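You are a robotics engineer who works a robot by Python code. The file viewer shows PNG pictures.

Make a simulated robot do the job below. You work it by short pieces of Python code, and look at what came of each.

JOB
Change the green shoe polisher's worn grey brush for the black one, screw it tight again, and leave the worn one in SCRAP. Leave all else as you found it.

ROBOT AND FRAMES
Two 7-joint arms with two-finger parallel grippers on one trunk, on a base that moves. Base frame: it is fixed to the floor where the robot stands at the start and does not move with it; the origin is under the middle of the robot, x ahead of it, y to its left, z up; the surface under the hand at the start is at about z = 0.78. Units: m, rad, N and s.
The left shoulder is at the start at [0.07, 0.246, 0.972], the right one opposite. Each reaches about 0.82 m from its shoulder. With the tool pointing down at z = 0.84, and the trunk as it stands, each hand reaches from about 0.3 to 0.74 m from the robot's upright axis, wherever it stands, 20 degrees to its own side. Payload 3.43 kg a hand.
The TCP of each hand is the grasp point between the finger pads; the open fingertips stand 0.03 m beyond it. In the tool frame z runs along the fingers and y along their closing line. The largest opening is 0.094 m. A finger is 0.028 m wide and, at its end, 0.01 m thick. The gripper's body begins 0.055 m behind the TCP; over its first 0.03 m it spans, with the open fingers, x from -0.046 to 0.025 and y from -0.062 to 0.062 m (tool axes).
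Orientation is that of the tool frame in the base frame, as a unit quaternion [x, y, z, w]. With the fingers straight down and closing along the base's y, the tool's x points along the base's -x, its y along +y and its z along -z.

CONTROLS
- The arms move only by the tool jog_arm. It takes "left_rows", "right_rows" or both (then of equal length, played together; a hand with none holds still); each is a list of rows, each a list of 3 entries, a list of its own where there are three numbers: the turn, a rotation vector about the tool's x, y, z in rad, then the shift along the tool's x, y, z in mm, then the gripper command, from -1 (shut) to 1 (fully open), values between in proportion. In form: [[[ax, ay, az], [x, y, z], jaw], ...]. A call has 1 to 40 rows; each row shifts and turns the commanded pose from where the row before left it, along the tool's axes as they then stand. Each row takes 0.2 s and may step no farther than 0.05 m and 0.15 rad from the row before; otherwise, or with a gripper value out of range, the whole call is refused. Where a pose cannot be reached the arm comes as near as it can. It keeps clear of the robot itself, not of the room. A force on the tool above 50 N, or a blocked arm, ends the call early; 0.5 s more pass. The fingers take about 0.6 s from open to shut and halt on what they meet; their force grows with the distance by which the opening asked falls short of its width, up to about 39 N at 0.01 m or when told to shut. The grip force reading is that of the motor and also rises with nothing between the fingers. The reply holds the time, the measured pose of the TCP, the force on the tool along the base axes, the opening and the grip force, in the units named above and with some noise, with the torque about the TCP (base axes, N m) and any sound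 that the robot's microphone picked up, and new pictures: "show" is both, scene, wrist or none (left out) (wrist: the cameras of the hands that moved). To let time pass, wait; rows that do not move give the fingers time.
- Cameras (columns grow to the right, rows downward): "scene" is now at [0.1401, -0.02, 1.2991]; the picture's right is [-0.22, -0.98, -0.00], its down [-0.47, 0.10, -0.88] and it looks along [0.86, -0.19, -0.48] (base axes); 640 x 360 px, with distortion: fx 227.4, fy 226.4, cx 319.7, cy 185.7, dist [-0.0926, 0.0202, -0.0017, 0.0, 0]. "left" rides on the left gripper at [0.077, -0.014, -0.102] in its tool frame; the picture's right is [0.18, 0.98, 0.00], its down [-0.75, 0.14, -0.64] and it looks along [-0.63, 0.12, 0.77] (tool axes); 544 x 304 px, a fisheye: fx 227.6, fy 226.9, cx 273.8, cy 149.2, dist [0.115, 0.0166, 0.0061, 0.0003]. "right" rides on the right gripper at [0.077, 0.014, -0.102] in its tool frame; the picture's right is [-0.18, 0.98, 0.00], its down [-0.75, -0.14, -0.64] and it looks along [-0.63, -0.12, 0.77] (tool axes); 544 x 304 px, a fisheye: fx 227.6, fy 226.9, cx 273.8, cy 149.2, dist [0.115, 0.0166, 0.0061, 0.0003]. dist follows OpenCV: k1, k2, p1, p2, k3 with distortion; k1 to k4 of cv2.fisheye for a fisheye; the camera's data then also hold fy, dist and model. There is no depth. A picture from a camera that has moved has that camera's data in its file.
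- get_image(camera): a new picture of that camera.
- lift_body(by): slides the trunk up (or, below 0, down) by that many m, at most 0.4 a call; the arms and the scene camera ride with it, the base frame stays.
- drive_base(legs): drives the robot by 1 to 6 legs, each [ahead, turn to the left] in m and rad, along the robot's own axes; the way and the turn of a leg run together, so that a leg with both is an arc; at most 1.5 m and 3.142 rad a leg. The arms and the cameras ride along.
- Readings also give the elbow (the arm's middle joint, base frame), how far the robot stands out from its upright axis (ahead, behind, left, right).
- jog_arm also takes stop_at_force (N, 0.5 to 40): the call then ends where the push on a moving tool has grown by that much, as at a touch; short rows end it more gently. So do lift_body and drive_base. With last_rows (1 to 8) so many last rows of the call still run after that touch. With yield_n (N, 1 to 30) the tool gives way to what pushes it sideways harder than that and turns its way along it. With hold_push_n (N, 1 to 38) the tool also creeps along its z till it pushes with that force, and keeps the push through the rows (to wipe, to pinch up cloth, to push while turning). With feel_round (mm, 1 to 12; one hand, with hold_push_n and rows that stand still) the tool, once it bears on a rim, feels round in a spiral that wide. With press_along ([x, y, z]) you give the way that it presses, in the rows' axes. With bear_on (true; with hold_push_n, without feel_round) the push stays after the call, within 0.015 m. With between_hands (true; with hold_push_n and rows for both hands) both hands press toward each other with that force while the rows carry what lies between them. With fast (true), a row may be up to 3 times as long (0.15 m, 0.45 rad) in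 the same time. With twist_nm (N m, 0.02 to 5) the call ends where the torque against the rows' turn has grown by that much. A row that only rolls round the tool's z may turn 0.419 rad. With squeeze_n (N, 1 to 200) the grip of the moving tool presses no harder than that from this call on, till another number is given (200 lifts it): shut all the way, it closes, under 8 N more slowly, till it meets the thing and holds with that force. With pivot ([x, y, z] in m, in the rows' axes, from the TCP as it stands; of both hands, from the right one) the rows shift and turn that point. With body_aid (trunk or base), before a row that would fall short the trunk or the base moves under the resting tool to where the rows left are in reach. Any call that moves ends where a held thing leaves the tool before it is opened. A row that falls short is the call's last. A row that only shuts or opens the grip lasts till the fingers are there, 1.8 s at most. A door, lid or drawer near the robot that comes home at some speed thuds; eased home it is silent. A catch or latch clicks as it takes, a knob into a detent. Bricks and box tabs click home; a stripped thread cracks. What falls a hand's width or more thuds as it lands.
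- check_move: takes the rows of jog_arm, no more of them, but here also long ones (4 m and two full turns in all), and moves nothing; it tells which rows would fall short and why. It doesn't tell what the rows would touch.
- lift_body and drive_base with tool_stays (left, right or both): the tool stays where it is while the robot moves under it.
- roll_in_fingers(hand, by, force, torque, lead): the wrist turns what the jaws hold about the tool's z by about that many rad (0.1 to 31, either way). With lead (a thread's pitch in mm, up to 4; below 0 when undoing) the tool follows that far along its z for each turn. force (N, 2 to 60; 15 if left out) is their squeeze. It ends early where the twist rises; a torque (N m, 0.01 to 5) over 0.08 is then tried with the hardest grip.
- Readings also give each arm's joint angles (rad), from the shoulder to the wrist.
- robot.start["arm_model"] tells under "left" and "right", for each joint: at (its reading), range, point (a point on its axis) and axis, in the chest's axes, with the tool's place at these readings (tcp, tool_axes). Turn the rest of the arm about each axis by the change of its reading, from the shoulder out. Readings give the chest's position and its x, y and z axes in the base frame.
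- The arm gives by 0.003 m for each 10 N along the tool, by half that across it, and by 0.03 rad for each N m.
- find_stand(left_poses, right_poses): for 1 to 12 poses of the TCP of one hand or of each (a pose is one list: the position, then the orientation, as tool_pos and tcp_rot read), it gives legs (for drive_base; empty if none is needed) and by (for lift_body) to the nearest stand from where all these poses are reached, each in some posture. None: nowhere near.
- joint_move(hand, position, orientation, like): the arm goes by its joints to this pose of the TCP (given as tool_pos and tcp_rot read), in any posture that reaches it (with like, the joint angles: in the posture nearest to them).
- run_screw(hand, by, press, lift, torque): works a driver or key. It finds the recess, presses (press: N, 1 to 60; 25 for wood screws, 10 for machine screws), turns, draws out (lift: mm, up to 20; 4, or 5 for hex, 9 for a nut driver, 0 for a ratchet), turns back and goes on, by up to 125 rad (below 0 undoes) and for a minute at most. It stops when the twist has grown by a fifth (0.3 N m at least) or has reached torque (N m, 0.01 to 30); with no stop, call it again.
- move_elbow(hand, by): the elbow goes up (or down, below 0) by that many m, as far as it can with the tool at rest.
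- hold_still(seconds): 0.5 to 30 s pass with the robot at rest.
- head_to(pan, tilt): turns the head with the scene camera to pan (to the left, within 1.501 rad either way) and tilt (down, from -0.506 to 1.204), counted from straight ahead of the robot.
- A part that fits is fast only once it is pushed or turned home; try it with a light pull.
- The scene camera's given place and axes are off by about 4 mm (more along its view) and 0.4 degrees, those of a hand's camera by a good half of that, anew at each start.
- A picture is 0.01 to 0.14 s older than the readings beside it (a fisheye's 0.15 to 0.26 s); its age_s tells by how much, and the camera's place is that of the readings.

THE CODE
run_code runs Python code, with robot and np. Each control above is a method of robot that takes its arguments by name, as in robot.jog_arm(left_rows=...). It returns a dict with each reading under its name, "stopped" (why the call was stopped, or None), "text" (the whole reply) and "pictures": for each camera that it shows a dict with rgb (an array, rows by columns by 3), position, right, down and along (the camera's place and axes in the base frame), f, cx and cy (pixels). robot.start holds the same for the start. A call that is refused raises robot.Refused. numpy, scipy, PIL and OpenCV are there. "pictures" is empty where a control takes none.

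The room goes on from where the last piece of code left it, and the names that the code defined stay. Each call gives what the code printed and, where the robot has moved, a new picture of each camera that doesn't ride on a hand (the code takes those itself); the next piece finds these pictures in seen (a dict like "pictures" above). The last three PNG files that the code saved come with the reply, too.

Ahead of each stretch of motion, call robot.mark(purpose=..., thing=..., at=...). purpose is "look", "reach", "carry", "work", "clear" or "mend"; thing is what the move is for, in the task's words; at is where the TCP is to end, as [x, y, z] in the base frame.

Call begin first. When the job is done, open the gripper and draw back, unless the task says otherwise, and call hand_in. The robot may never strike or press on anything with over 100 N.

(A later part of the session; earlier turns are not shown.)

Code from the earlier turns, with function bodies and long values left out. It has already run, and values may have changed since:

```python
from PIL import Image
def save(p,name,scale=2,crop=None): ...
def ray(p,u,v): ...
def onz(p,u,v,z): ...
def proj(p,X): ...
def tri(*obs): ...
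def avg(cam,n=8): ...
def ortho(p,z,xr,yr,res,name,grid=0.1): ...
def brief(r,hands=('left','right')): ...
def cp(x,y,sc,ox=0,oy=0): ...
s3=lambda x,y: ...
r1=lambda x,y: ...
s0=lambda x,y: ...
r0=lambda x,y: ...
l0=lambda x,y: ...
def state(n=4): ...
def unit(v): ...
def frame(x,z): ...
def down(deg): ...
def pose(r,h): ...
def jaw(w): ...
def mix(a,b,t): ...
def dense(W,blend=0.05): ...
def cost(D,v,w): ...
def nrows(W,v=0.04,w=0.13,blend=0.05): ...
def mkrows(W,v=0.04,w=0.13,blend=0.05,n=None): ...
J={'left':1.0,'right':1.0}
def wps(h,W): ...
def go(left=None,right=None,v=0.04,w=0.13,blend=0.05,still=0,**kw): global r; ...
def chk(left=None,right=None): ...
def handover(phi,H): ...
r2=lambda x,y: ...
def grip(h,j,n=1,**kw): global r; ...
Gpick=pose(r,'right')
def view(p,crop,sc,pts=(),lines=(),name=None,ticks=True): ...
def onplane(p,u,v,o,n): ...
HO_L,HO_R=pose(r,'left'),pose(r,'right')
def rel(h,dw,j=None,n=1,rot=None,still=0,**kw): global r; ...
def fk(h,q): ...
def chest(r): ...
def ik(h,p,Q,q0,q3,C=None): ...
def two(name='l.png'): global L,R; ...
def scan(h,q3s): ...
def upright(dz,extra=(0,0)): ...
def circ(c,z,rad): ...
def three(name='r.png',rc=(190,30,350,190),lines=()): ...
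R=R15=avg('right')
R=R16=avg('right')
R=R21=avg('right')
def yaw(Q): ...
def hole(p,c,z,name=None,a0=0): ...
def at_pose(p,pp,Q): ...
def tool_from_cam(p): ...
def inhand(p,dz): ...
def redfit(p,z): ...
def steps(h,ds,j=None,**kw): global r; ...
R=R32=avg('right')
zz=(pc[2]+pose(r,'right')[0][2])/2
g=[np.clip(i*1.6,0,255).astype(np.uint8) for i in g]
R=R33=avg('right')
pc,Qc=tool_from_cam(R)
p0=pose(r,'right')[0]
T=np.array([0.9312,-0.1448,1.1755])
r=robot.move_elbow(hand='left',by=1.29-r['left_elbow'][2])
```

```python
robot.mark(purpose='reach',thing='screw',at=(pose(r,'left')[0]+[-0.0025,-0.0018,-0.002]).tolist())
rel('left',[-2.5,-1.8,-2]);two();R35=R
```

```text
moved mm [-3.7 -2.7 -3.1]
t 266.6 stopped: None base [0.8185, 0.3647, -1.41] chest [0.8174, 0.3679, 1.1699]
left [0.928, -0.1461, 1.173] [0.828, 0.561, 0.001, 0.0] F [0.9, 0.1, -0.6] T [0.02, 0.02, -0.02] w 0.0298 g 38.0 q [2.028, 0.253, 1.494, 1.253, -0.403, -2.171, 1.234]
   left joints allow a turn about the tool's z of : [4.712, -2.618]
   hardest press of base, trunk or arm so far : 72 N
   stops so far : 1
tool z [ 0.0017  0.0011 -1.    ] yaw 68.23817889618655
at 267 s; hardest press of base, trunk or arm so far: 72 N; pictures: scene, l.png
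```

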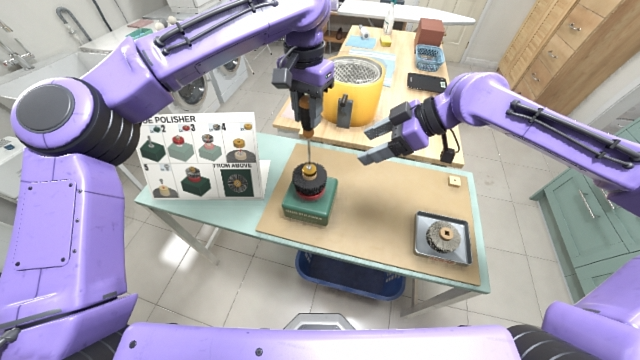

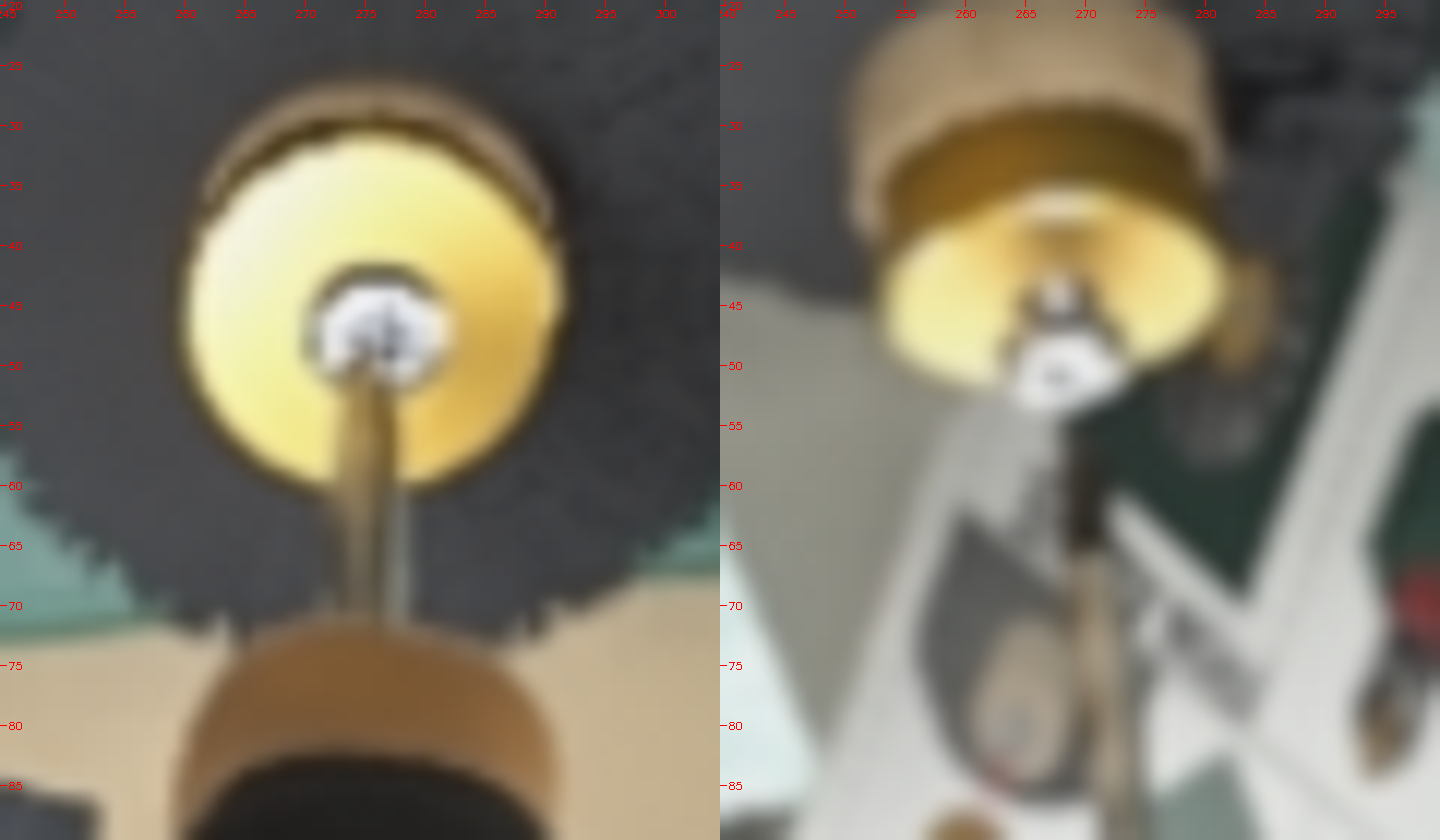

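```python
robot.mark(purpose='work',thing='screw (tighten)',at=(pose(r,'left')[0]+[0,0,-0.012]).tolist())
r=robot.run_screw(hand='left',by=28,press=10,lift=4);brief(r);two();R36=R
```

```text
t 317.5 stopped: None base [0.8185, 0.3647, -1.41] chest [0.8185, 0.3685, 1.1707]
left [0.9314, -0.1465, 1.1675] [-0.113, 0.994, -0.004, 0.002] F [-0.5, 0.3, -0.8] T [0.0, -0.04, -0.04] w 0.0298 g 38.1 q [1.972, 0.271, 1.553, 1.278, -0.456, -2.201, -2.836]
right [0.7789, -0.1206, 1.1309] [0.051, 0.921, -0.026, 0.386] F [0.5, -0.3, -0.5] T [-0.04, 0.01, 0.0] w 0.0706 g 0.0 q [2.046, 1.115, 1.318, 2.042, -0.684, -1.059, -0.213]
   hardest press of base, trunk or arm so far : 72 N
   stops so far : 1
   turned : 7.435
tool z [ 0.0049 -0.0075 -1.    ] yaw -167.0279408926868
at 317 s; hardest press of base, trunk or arm so far: 72 N; pictures: scene, l.png
```

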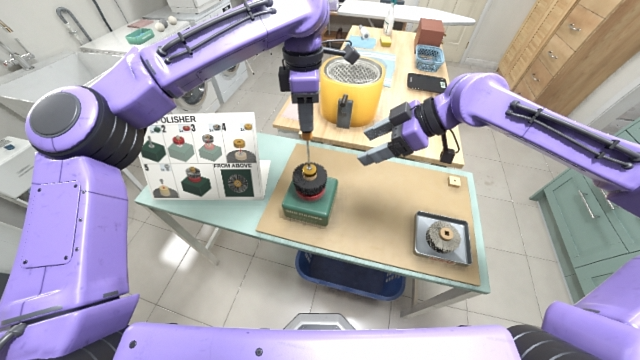

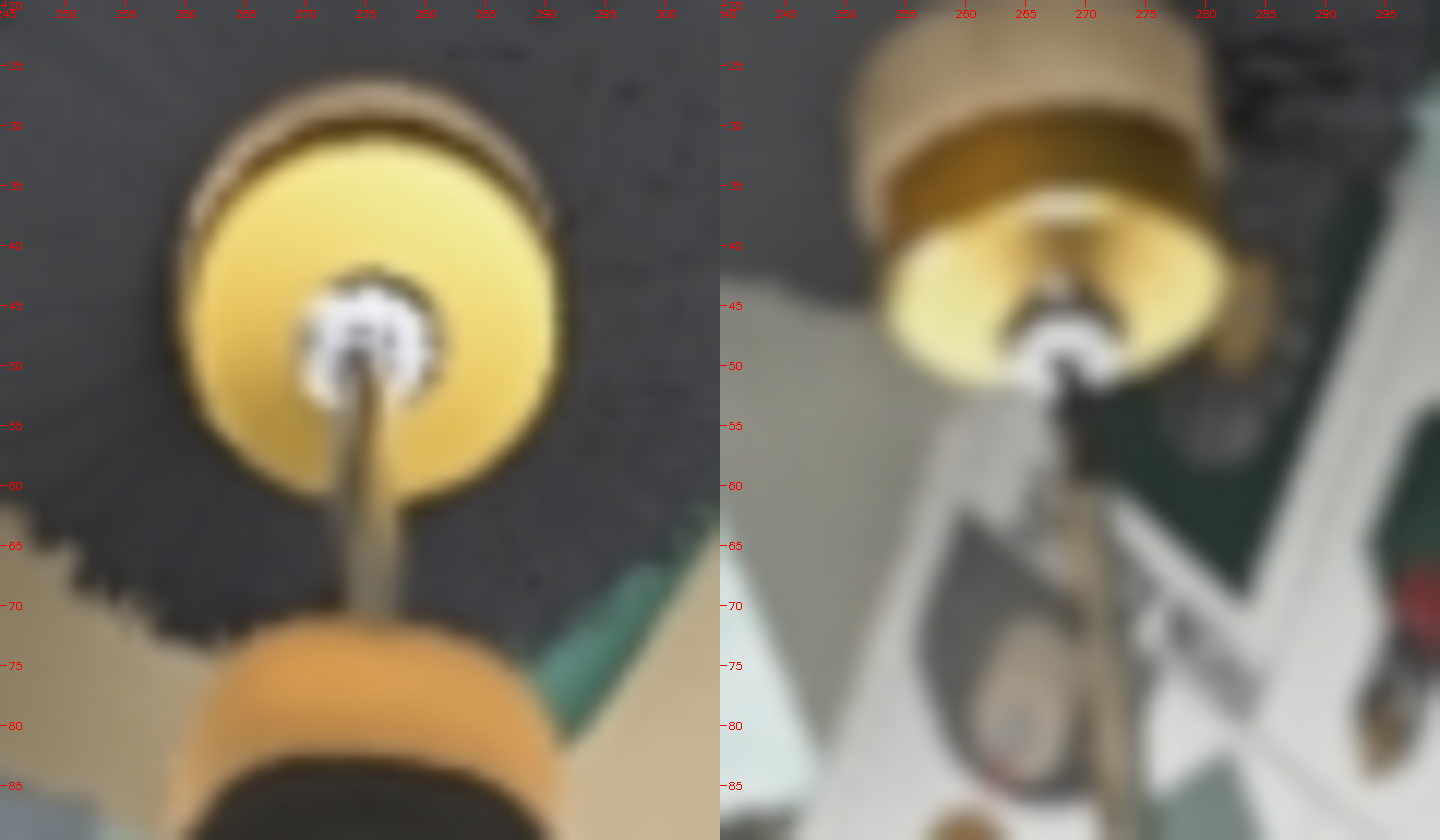

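```python
rel('left',[0,0,3.5]);two('a.png')
r=robot.run_screw(hand='left',by=22,press=10,lift=4);brief(r);two();R37=R
```

```text
moved mm [1.8 0.8 2.3]
t 318.0 stopped: None base [0.8185, 0.3647, -1.41] chest [0.8184, 0.3684, 1.1707]
left [0.9332, -0.1457, 1.1698] [-0.113, 0.994, -0.004, 0.001] F [0.8, -0.5, -0.5] T [0.0, 0.01, 0.0] w 0.0298 g 37.4 q [1.979, 0.271, 1.553, 1.274, -0.449, -2.204, -2.836]
   left joints allow a turn about the tool's z of : [0.698, -5.236]
   hardest press of base, trunk or arm so far : 72 N
   stops so far : 1
tool z [ 0.0029 -0.0077 -1.    ] yaw -167.0284257475486
t 373.9 stopped: None base [0.8185, 0.3647, -1.41] chest [0.818, 0.3672, 1.1707]
left [0.9314, -0.1464, 1.1644] [-0.15, 0.989, -0.006, 0.003] F [0.2, 0.4, -1.0] T [0.02, -0.01, 0.01] w 0.0298 g 37.8 q [2.122, 0.253, 1.333, 1.286, -0.382, -2.012, -2.92]
right [0.7788, -0.1208, 1.1309] [0.051, 0.921, -0.026, 0.386] F [-0.2, -0.6, -0.5] T [-0.01, 0.0, -0.01] w 0.0706 g 0.0 q [2.046, 1.115, 1.318, 2.042, -0.682, -1.061, -0.211]
   hardest press of base, trunk or arm so far : 72 N
   stops so far : 1
   turned : 10.961
tool z [ 0.0077 -0.011  -0.9999] yaw -162.75003233961235
at 374 s; hardest press of base, trunk or arm so far: 72 N; pictures: scene, a.png, l.png
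```

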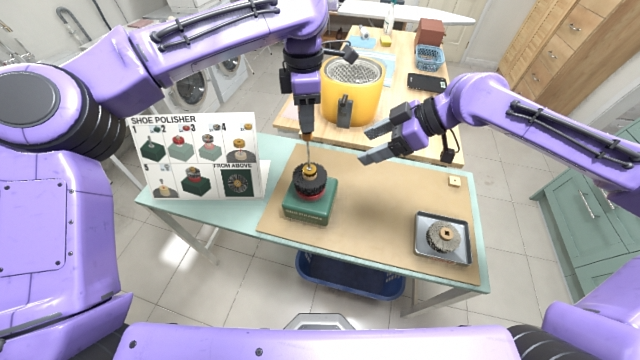

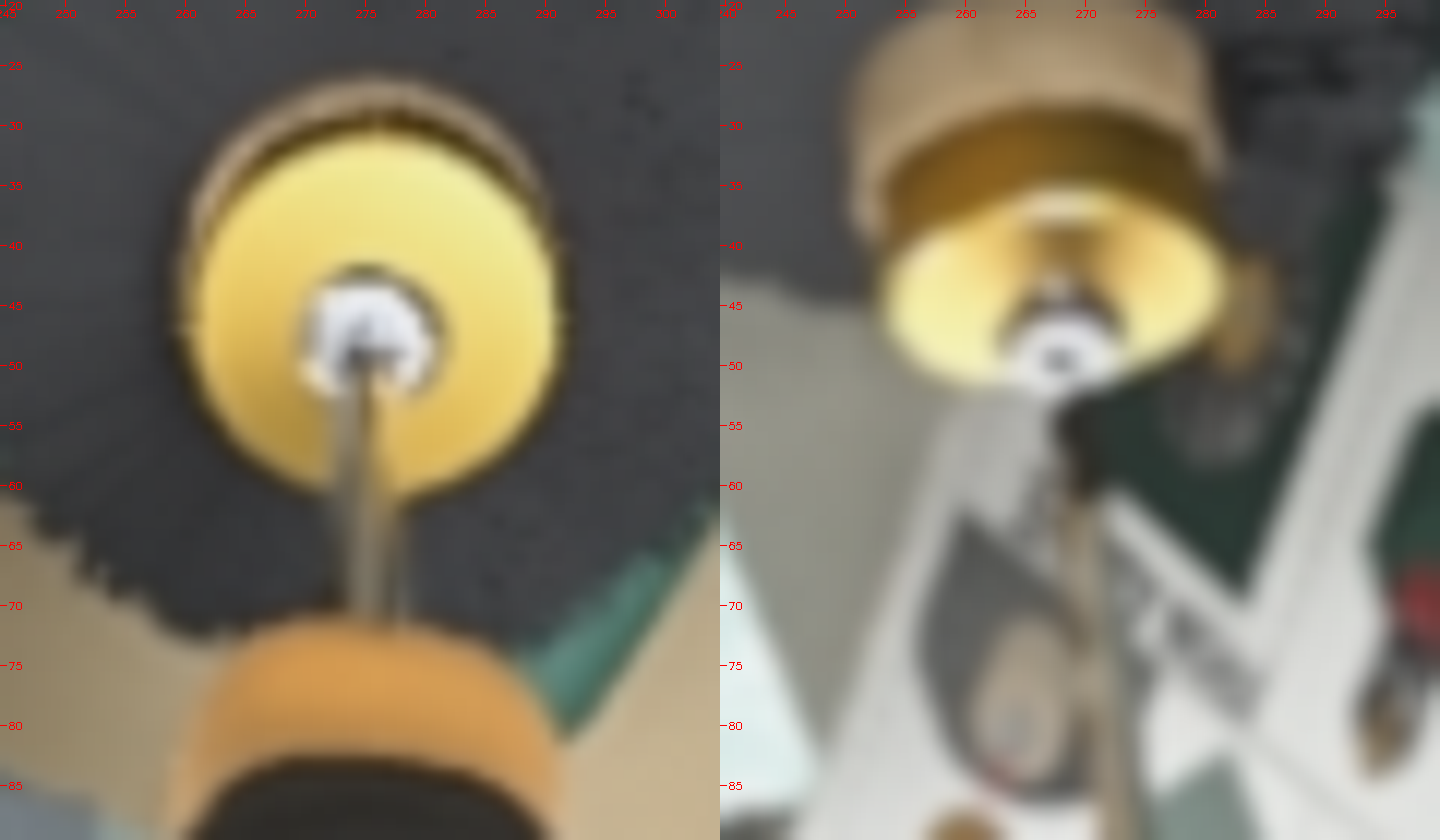

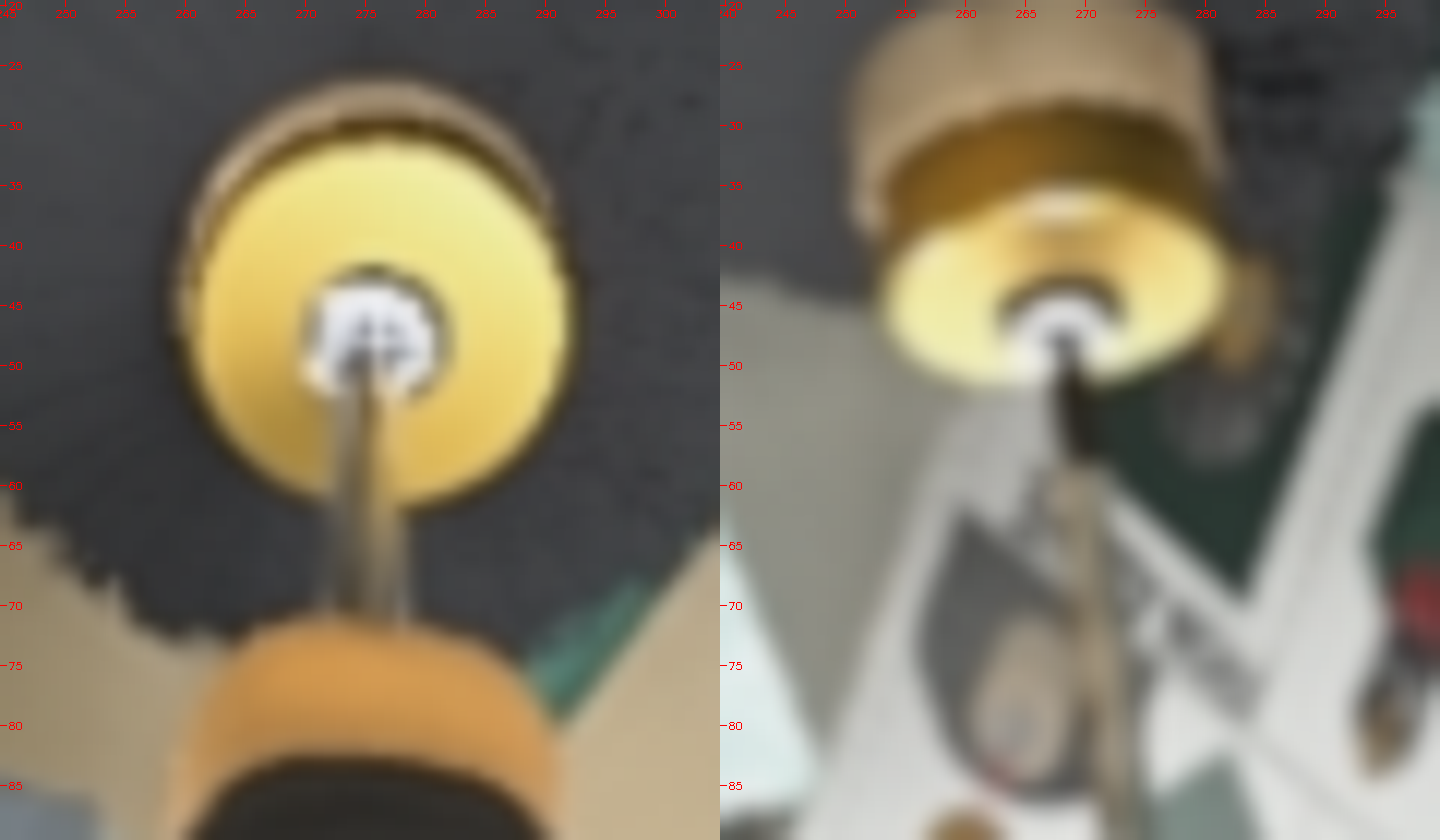

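```python
rel('left',[0,0,3.5])
r=robot.run_screw(hand='left',by=12,press=14,lift=4);brief(r);two();R38=R
print(r['text'][-300:])
```

```text
moved mm [0.4 0.7 2.5]
t 374.7 stopped: None base [0.8185, 0.3647, -1.41] chest [0.8181, 0.3671, 1.171]
left [0.9318, -0.1457, 1.1669] [-0.149, 0.989, -0.006, 0.004] F [-0.2, -0.8, -0.9] T [0.01, 0.06, -0.01] w 0.0298 g 37.4 q [2.107, 0.255, 1.361, 1.279, -0.387, -2.042, -2.899]
   left joints allow a turn about the tool's z of : [0.698, -4.538]
   hardest press of base, trunk or arm so far : 72 N
   stops so far : 1
t 405.7 stopped: the twist has grown base [0.8185, 0.3647, -1.41] chest [0.8178, 0.3674, 1.1703]
left [0.9304, -0.1458, 1.159] [0.973, -0.232, 0.001, -0.005] F [-0.3, 1.1, 0.4] T [0.12, -0.03, 0.0] w 0.0298 g 37.4 q [2.414, 0.093, 0.86, 1.274, -0.061, -1.721, -0.894]
right [0.7786, -0.1206, 1.1307] [0.051, 0.921, -0.026, 0.386] F [0.8, -0.2, 0.3] T [-0.03, 0.02, -0.02] w 0.0706 g 0.0 q [2.047, 1.115, 1.319, 2.042, -0.682, -1.061, -0.211]
   hardest press of base, trunk or arm so far : 72 N
   stops so far : 1
   turned : 1.693
tool z [ 0.0043  0.0093 -0.9999] yaw -26.82203460019739
: [0.582, 0.272, 0.327, 0.565]
chest position: [0.8178, 0.3674, 1.1703]
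chest axes: [[0.1619, -0.9868, -0.0001], [0.9868, 0.1619, 0.0003], [-0.0003, -0.0001, 1.0]]
head pan, tilt: [0.0, 0.948]
hardest press of base, trunk or arm so far: 72 N
stops so far: 1
turned: 1.693
stopped: the twist has grown
at 406 s; hardest press of base, trunk or arm so far: 72 N; pictures: scene, l.png
```

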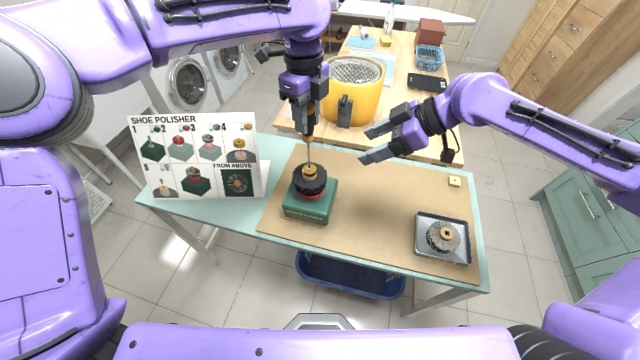

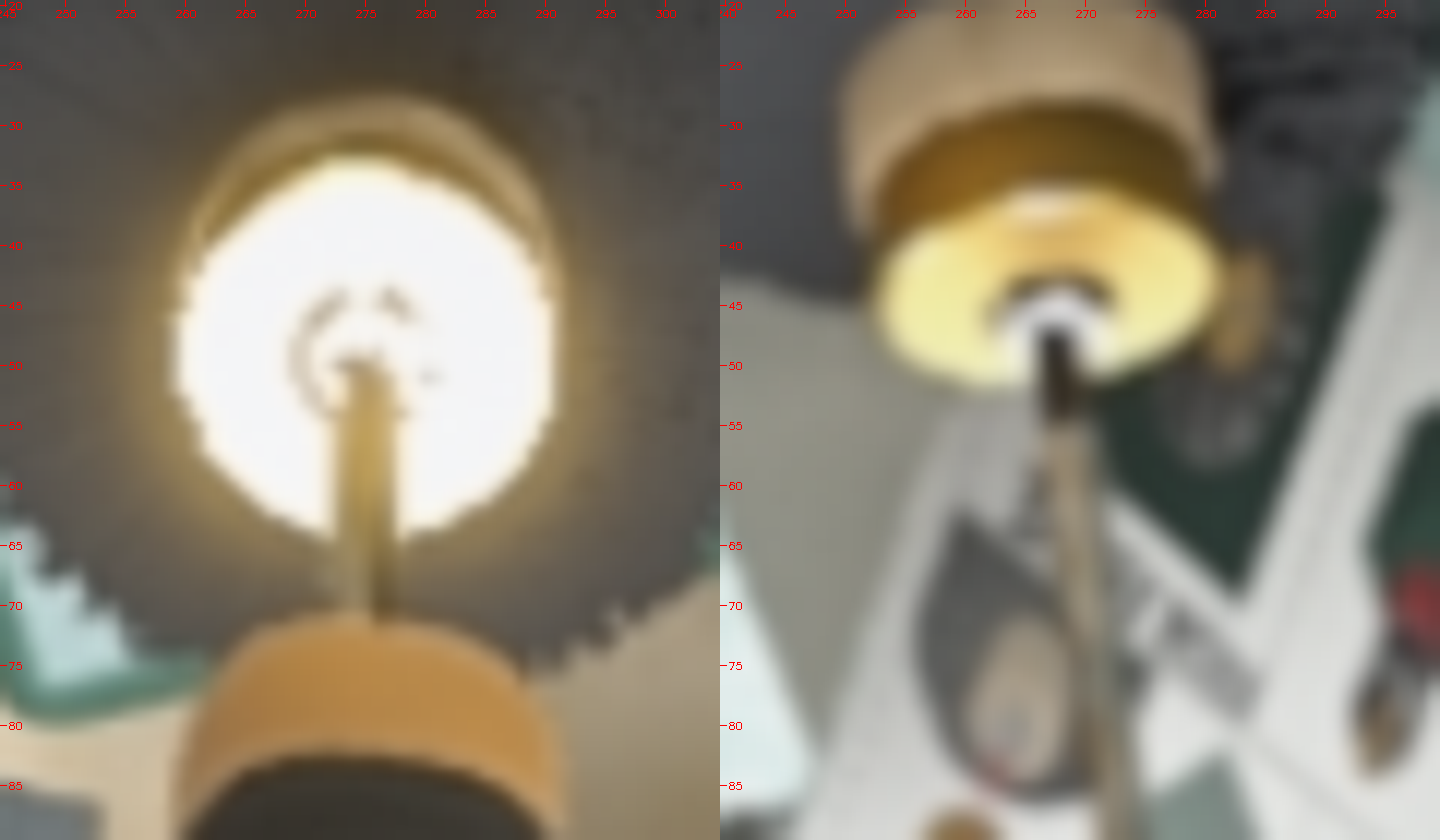

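```python
y0=yaw(pose(r,'left')[1])
r=robot.jog_arm(left_rows=[[[0,0,0],[0,0,0],-1]]*5+[[[0,0,0.012],[0,0,0],-1]]*35,hold_push_n=16,twist_nm=0.45);brief(r,('left',));two();R39=R
print('turned deg',y0-yaw(pose(r,'left')[1]));print(r['text'][-400:])
```

```text
t 410.3 stopped: stopped in row 21 (left hand): the torque grew by the amount asked; the commanded pose is now the measured one base [0.8185, 0.3647, -1.41] chest [0.8178, 0.3675, 1.1702]
left [0.9299, -0.1459, 1.158] [0.953, -0.304, 0.004, -0.006] F [0.4, 1.0, 2.7] T [0.28, 0.06, 0.06] w 0.0298 g 37.8 q [2.396, 0.105, 0.89, 1.274, -0.089, -1.737, -1.018]
   left joints allow a turn about the tool's z of : [2.967, -2.618]
   hardest press of base, trunk or arm so far : 72 N
   stops so far : 1
   stopped in row 21 (left hand) : the torque grew by the amount asked; the commanded pose is now the measured one
tool z [ 0.0113  0.009  -0.9999] yaw -35.38617936355373
turned deg 8.564144763356296
ading: [0.8185, 0.3647, -1.41]
stands out: [0.592, 0.272, 0.33, 0.565]
chest position: [0.8178, 0.3675, 1.1702]
chest axes: [[0.1619, -0.9868, 0.0], [0.9868, 0.1619, 0.0002], [-0.0003, 0.0, 1.0]]
head pan, tilt: [0.0, 0.948]
hardest press of base, trunk or arm so far: 72 N
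stops so far: 1
stopped in row 21 (left hand): the torque grew by the amount asked; the commanded pose is now the measured one
at 410 s; hardest press of base, trunk or arm so far: 72 N; pictures: scene, l.png
```

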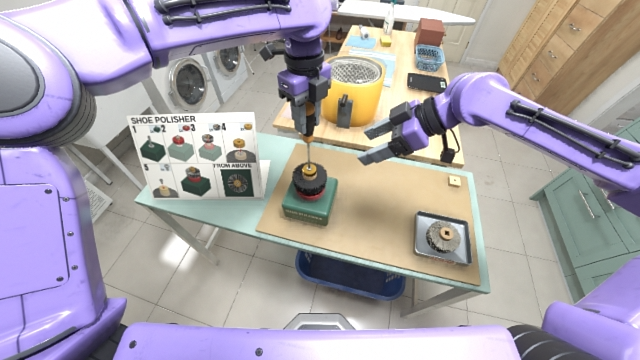

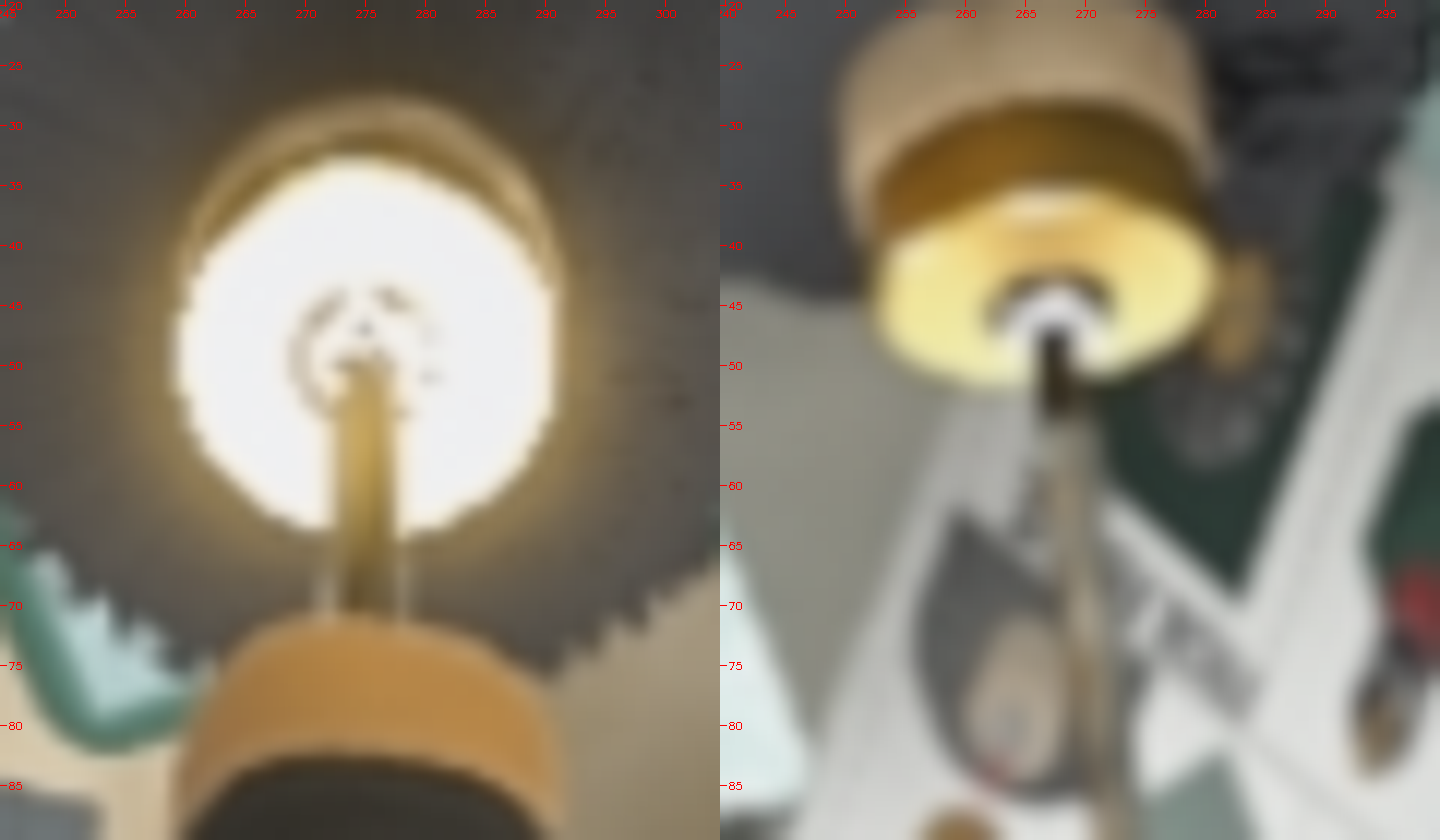

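```python
pR,qR=pose(r,'right');pL,qL=pose(r,'left')
dQ=qR*HO_R[1].inv()
TL=(pR+dQ.apply(HO_L[0]-HO_R[0]),dQ*HO_L[1]);print(TL[0],HO_L[0],HO_R[0])
robot.mark(purpose='carry',thing='screwdriver, back to the right hand',at=TL[0].tolist())
mid=mix((TL[0],down(84),-1),(TL[0],TL[1],-1),0.55)[1]
W=[(pL+[0,0,0.03],),(TL[0]+[0.06,-0.006,0.025],mid),TL]
chk(left=W)
go(left=W,v=0.02,w=0.135,blend=0.015,still=1)
L=avg('left');S=avg('scene');R=avg('right')
pL,qL=pose(r,'left');pR,qR=pose(r,'right');print('left in right',qR.inv().apply(pL-pR)*1000)
Image.fromarray(np.hstack([view(L,(170,0,390,220),4),view(R,(170,0,390,220),4)])).save('l.png')
```

```text
[ 0.8254 -0.1251  1.1598] [ 0.8243 -0.1252  1.1589] [ 0.7775 -0.1206  1.1299]
every row is in reach
left err mm [ 1.7247 -1.915  -0.8805] deg [-0.3795  0.1555 -0.1252] rows 22
t 415.4 stopped: None base [0.8185, 0.3647, -1.41] chest [0.8178, 0.3674, 1.1705]
left [0.8271, -0.127, 1.1589] [0.699, 0.624, -0.233, -0.258] F [-0.5, -1.3, 0.0] T [0.01, -0.06, 0.03] w 0.0298 g 37.3 q [2.505, 0.038, 0.641, 1.422, 0.689, -1.243, 0.407]
   left joints allow a turn about the tool's z of : [4.712, -2.793]
   hardest press of base, trunk or arm so far : 72 N
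   stops so far : 1
left in right [-54.3114  -0.9712  15.1945]
at 415 s; hardest press of base, trunk or arm so far: 72 N; pictures: scene, l.png
```

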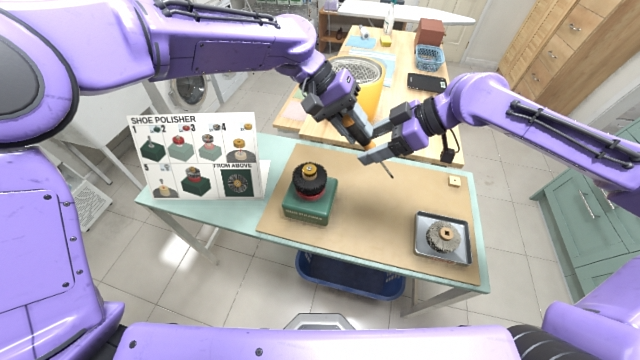

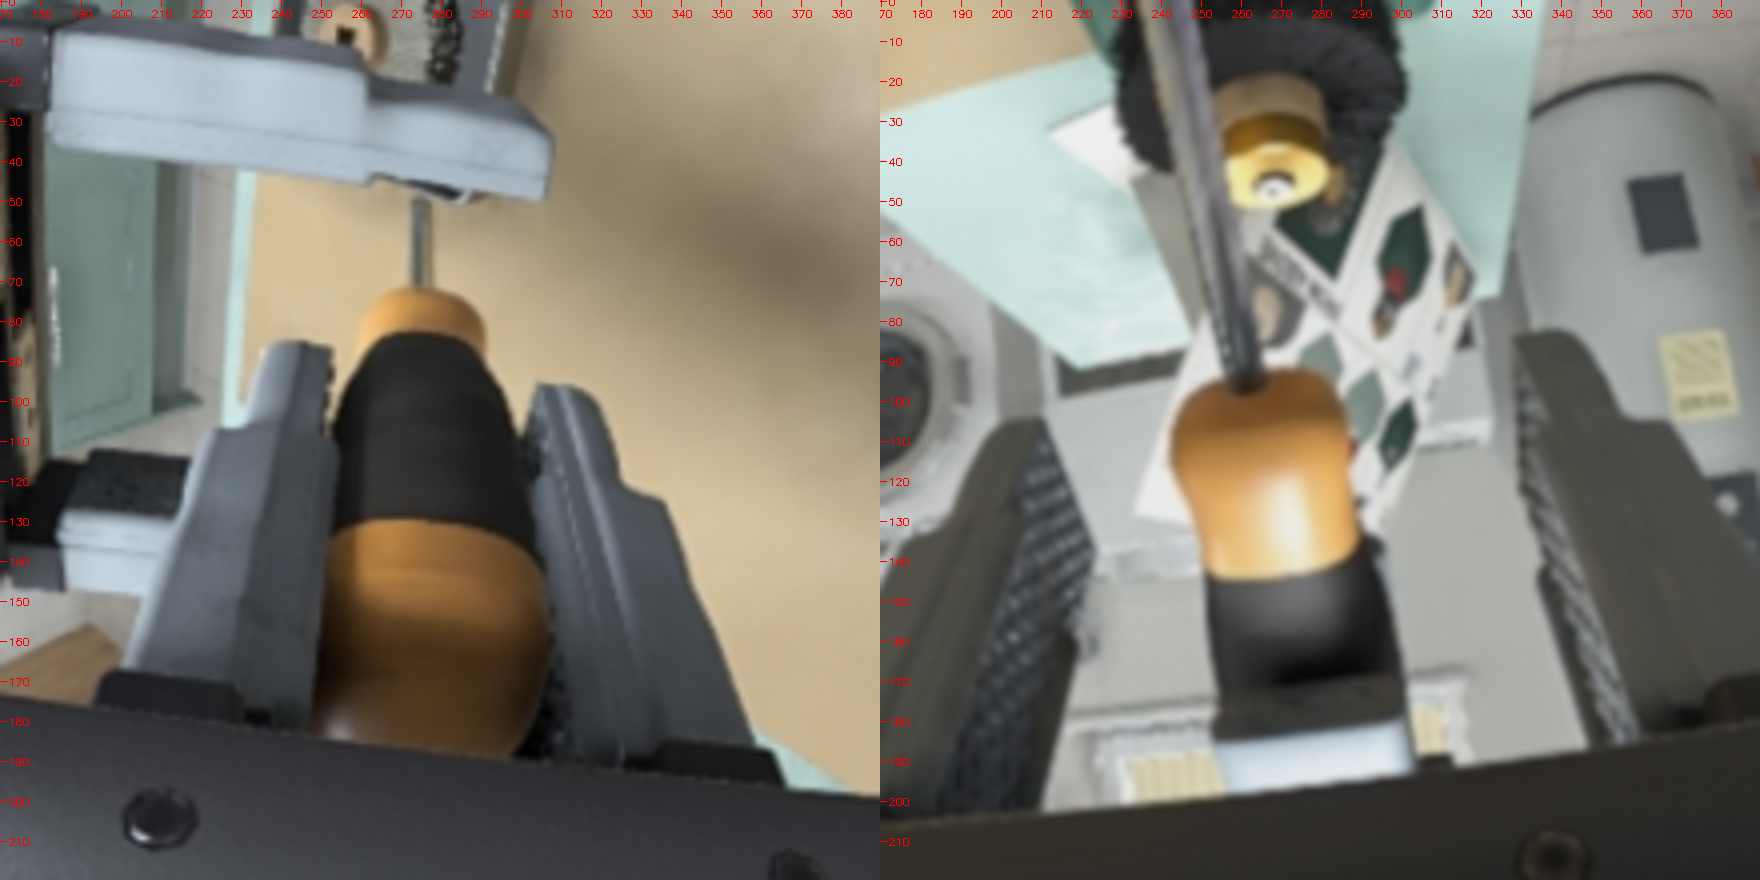

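```python
robot.mark(purpose='reach',thing='screwdriver (right hand)',at=(pR+[0.0015,-0.0017,0]).tolist())
rel('right',[1.5,-1.7,0],j=-1,still=4)
if 0.022<r['right_gripper_width']<0.034 and r['right_grip_force']>25:
    robot.mark(purpose='clear',thing='screwdriver (left hand)',at=[1.06,-0.03,1.26])
    grip('left',jaw(0.065),1)
L=avg('left');R=avg('right')
Image.fromarray(np.hstack([view(L,(170,0,390,220),4),view(R,(170,0,390,220),4)])).save('l.png')
```

```text
moved mm [ 1.6 -0.5 -1.8]
t 416.4 stopped: None base [0.8185, 0.3647, -1.41] chest [0.818, 0.3672, 1.1705]
right [0.7802, -0.1212, 1.129] [0.051, 0.92, -0.025, 0.387] F [-1.1, -2.9, -0.2] T [0.04, -0.03, -0.04] w 0.0265 g 39.3 q [2.046, 1.108, 1.318, 2.033, -0.682, -1.058, -0.213]
   left_mean force : [1.55, 2.17, -0.72]
   right_mean force : [-1.27, -2.05, -0.14]
   right joints allow a turn about the tool's z of : [4.538, -2.967]
   hardest press of base, trunk or arm so far : 72 N
   stops so far : 1
t 417.0 stopped: None base [0.8185, 0.3647, -1.41] chest [0.818, 0.3674, 1.1705]
left [0.8276, -0.1264, 1.1602] [0.697, 0.627, -0.232, -0.258] F [0.2, 0.1, 0.3] T [-0.02, 0.01, 0.0] w 0.0648 g 0.1 q [2.512, 0.04, 0.639, 1.431, 0.689, -1.236, 0.408]
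   left_mean force : [0.42, 0.72, -0.28]
   right_mean force : [-0.68, -0.77, -0.19]
   left joints allow a turn about the tool's z of : [4.712, -2.793]
   hardest press of base, trunk or arm so far : 72 N
   stops so far : 1
at 417 s; hardest press of base, trunk or arm so far: 72 N; pictures: scene, l.png
```

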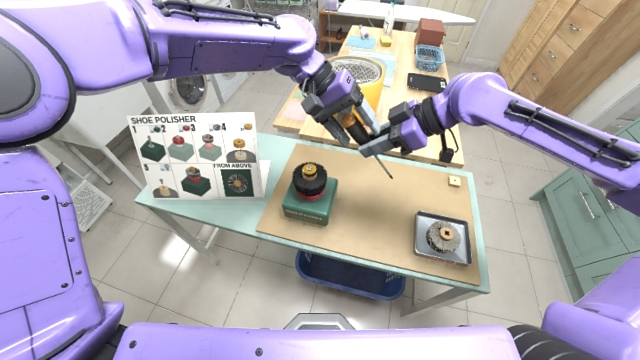

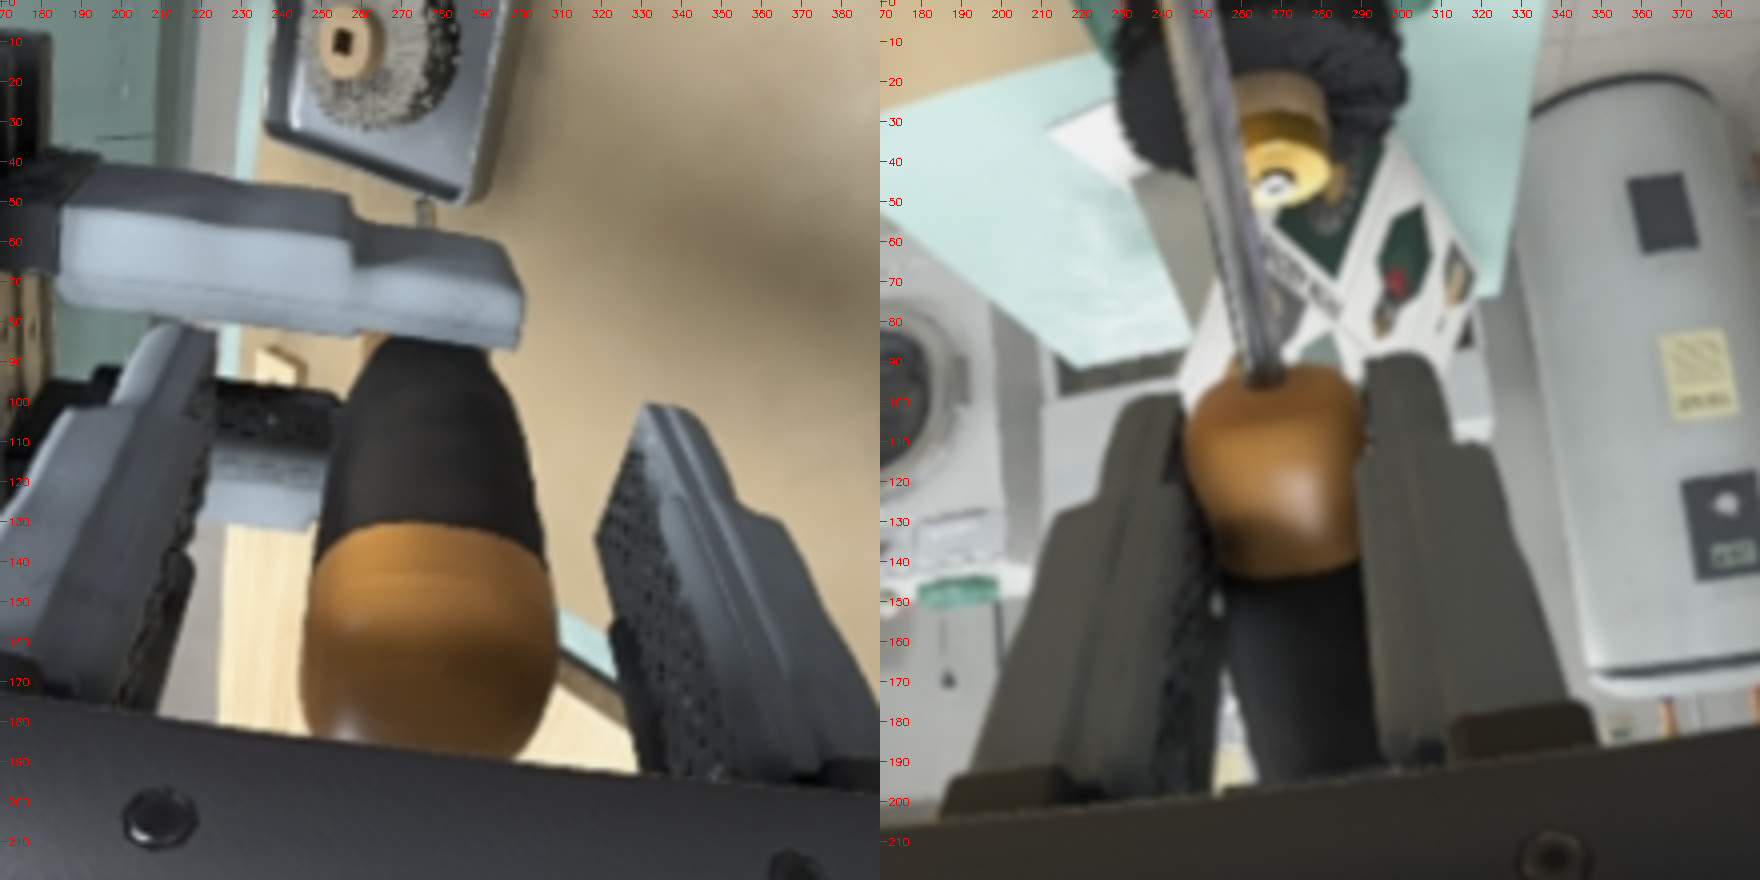

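```python
pL,qL=pose(r,'left')
go(left=[(pL-qL.apply([0,0,0.11]),),([1.07,-0.04,1.26],down(90),1.0)],v=0.035,blend=0.04)
robot.mark(purpose='carry',thing='screwdriver, back to its place',at=Gpick[0].tolist())
go(right=[(Gpick[0]+[0,0,0.11],Gpick[1]),(Gpick[0]+[0,0,0.012],)],v=0.032,blend=0.05)
steps('right',[[0,0,-1.8]]*10,stop_at_force=3)
R=avg('right');save(R,'r.png',2)
```

```text
left err mm [-1.1  2.1 -0.6] deg [-0.4862  0.3242  0.    ] rows 11
t 419.8 stopped: None base [0.8185, 0.3647, -1.41] chest [0.8177, 0.3675, 1.1712]
left [1.0689, -0.0379, 1.2594] [0.707, 0.707, -0.005, 0.001] F [0.0, 0.0, 0.1] T [-0.01, 0.04, -0.01] w 0.0924 g 0.0 q [2.96, 0.384, 0.536, 1.655, 0.157, -1.838, 0.944]
   left joints allow a turn about the tool's z of : [5.061, -1.92]
   hardest press of base, trunk or arm so far : 72 N
   stops so far : 1
right err mm [-0.1 -0.5 -0.3] deg [ 0.0969 -0.3491 -0.0002] rows 13
t 423.4 stopped: None base [0.8185, 0.3647, -1.41] chest [0.8184, 0.3682, 1.1712]
right [0.6546, -0.2157, 0.8334] [0.051, 0.999, 0.001, 0.001] F [-0.5, 0.8, -0.1] T [-0.02, -0.03, 0.03] w 0.0264 g 39.4 q [1.686, 0.724, 0.972, 1.477, -1.07, -1.25, -0.274]
   right joints allow a turn about the tool's z of : [4.538, -2.793]
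   hardest press of base, trunk or arm so far : 72 N
   stops so far : 1
moved mm [ 1.1 -0.4 -9.7]
t 425.6 stopped: stopped in row 9 (right hand): the force on the tool changed by as much as was asked; the commanded pose now lies on the row's line, as far along as the tool got base [0.8185, 0.3647, -1.41] chest [0.8185, 0.3684, 1.1712]
right [0.6557, -0.2161, 0.8237] [0.051, 0.999, 0.001, 0.001] F [-0.2, 0.3, 1.1] T [-0.01, 0.0, -0.01] w 0.0264 g 39.3 q [1.667, 0.712, 0.965, 1.459, -1.079, -1.225, -0.284]
   right joints allow a turn about the tool's z of : [4.538, -2.793]
   hardest press of base, trunk or arm so far : 72 N
   stops so far : 1
   stopped in row 9 (right hand) : the force on the tool changed by as much as was asked; the commanded pose now lies on the row's line, as far along as the tool got
at 426 s; hardest press of base, trunk or arm so far: 72 N; pictures: scene, r.png
```

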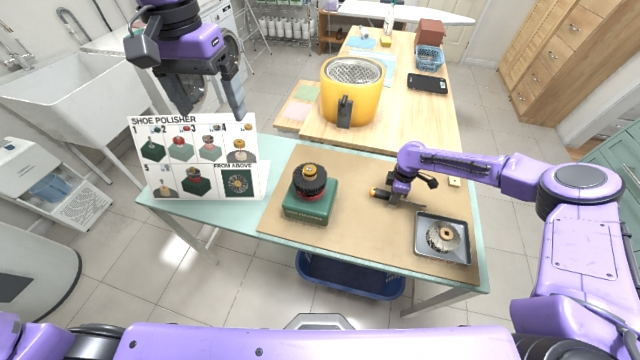

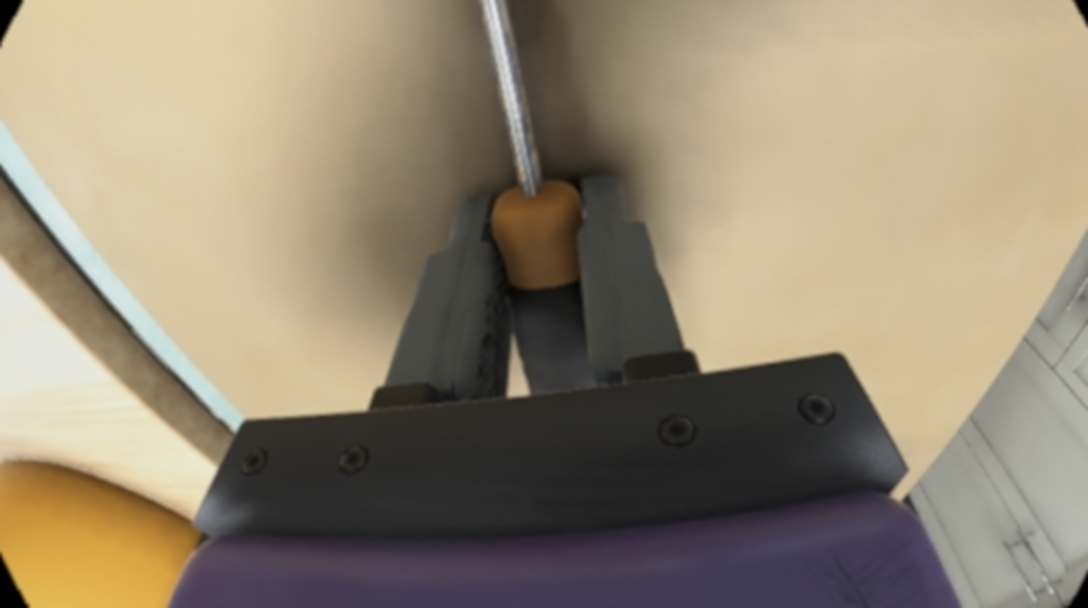

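```python
p0=pose(r,'right')[0];E=np.array([0.62,-0.10,1.10])
robot.mark(purpose='clear',thing='screwdriver',at=E.tolist())
r=robot.jog_arm(right_rows=[[[0,0,0],[0,0,0],jaw(w)] for w in(0.03,0.04,0.055)]);J['right']=jaw(0.055)
go(right=[(p0+[0,0,0.10],None,jaw(0.07)),(E,None,1.0)],v=0.035,blend=0.05,still=2)
S=avg('scene');L=avg('left');R=avg('right')
save(S,'s.png',6,(250,135,500,300));save(L,'l.png',2.5);save(R,'r.png',2.5)
print(proj(S,[[0.532,-0.204,0.795],[0.739,-0.225,0.807]]))
```

```text
right err mm [-3.1  1.6 -0.9] deg [-0.1378 -0.4518  0.0005] rows 11
t 429.6 stopped: None base [0.8185, 0.3647, -1.41] chest [0.8184, 0.3684, 1.1714]
right [0.6169, -0.0984, 1.0991] [0.051, 0.999, -0.001, 0.0] F [0.0, -0.2, -0.1] T [0.0, 0.02, -0.01] w 0.0934 g 0.1 q [2.449, 1.124, 0.941, 2.044, -0.559, -1.925, 0.124]
   left_mean force : [0.04, -0.45, -0.39]
   right_mean force : [-0.54, 0.31, 0.12]
   right joints allow a turn about the tool's z of : [3.316, -3.84]
   hardest press of base, trunk or arm so far : 72 N
   stops so far : 1
[[427.7624 205.3091]
 [369.3573 190.6981]]
at 430 s; hardest press of base, trunk or arm so far: 72 N; pictures: scene, s.png, l.png, r.png
```

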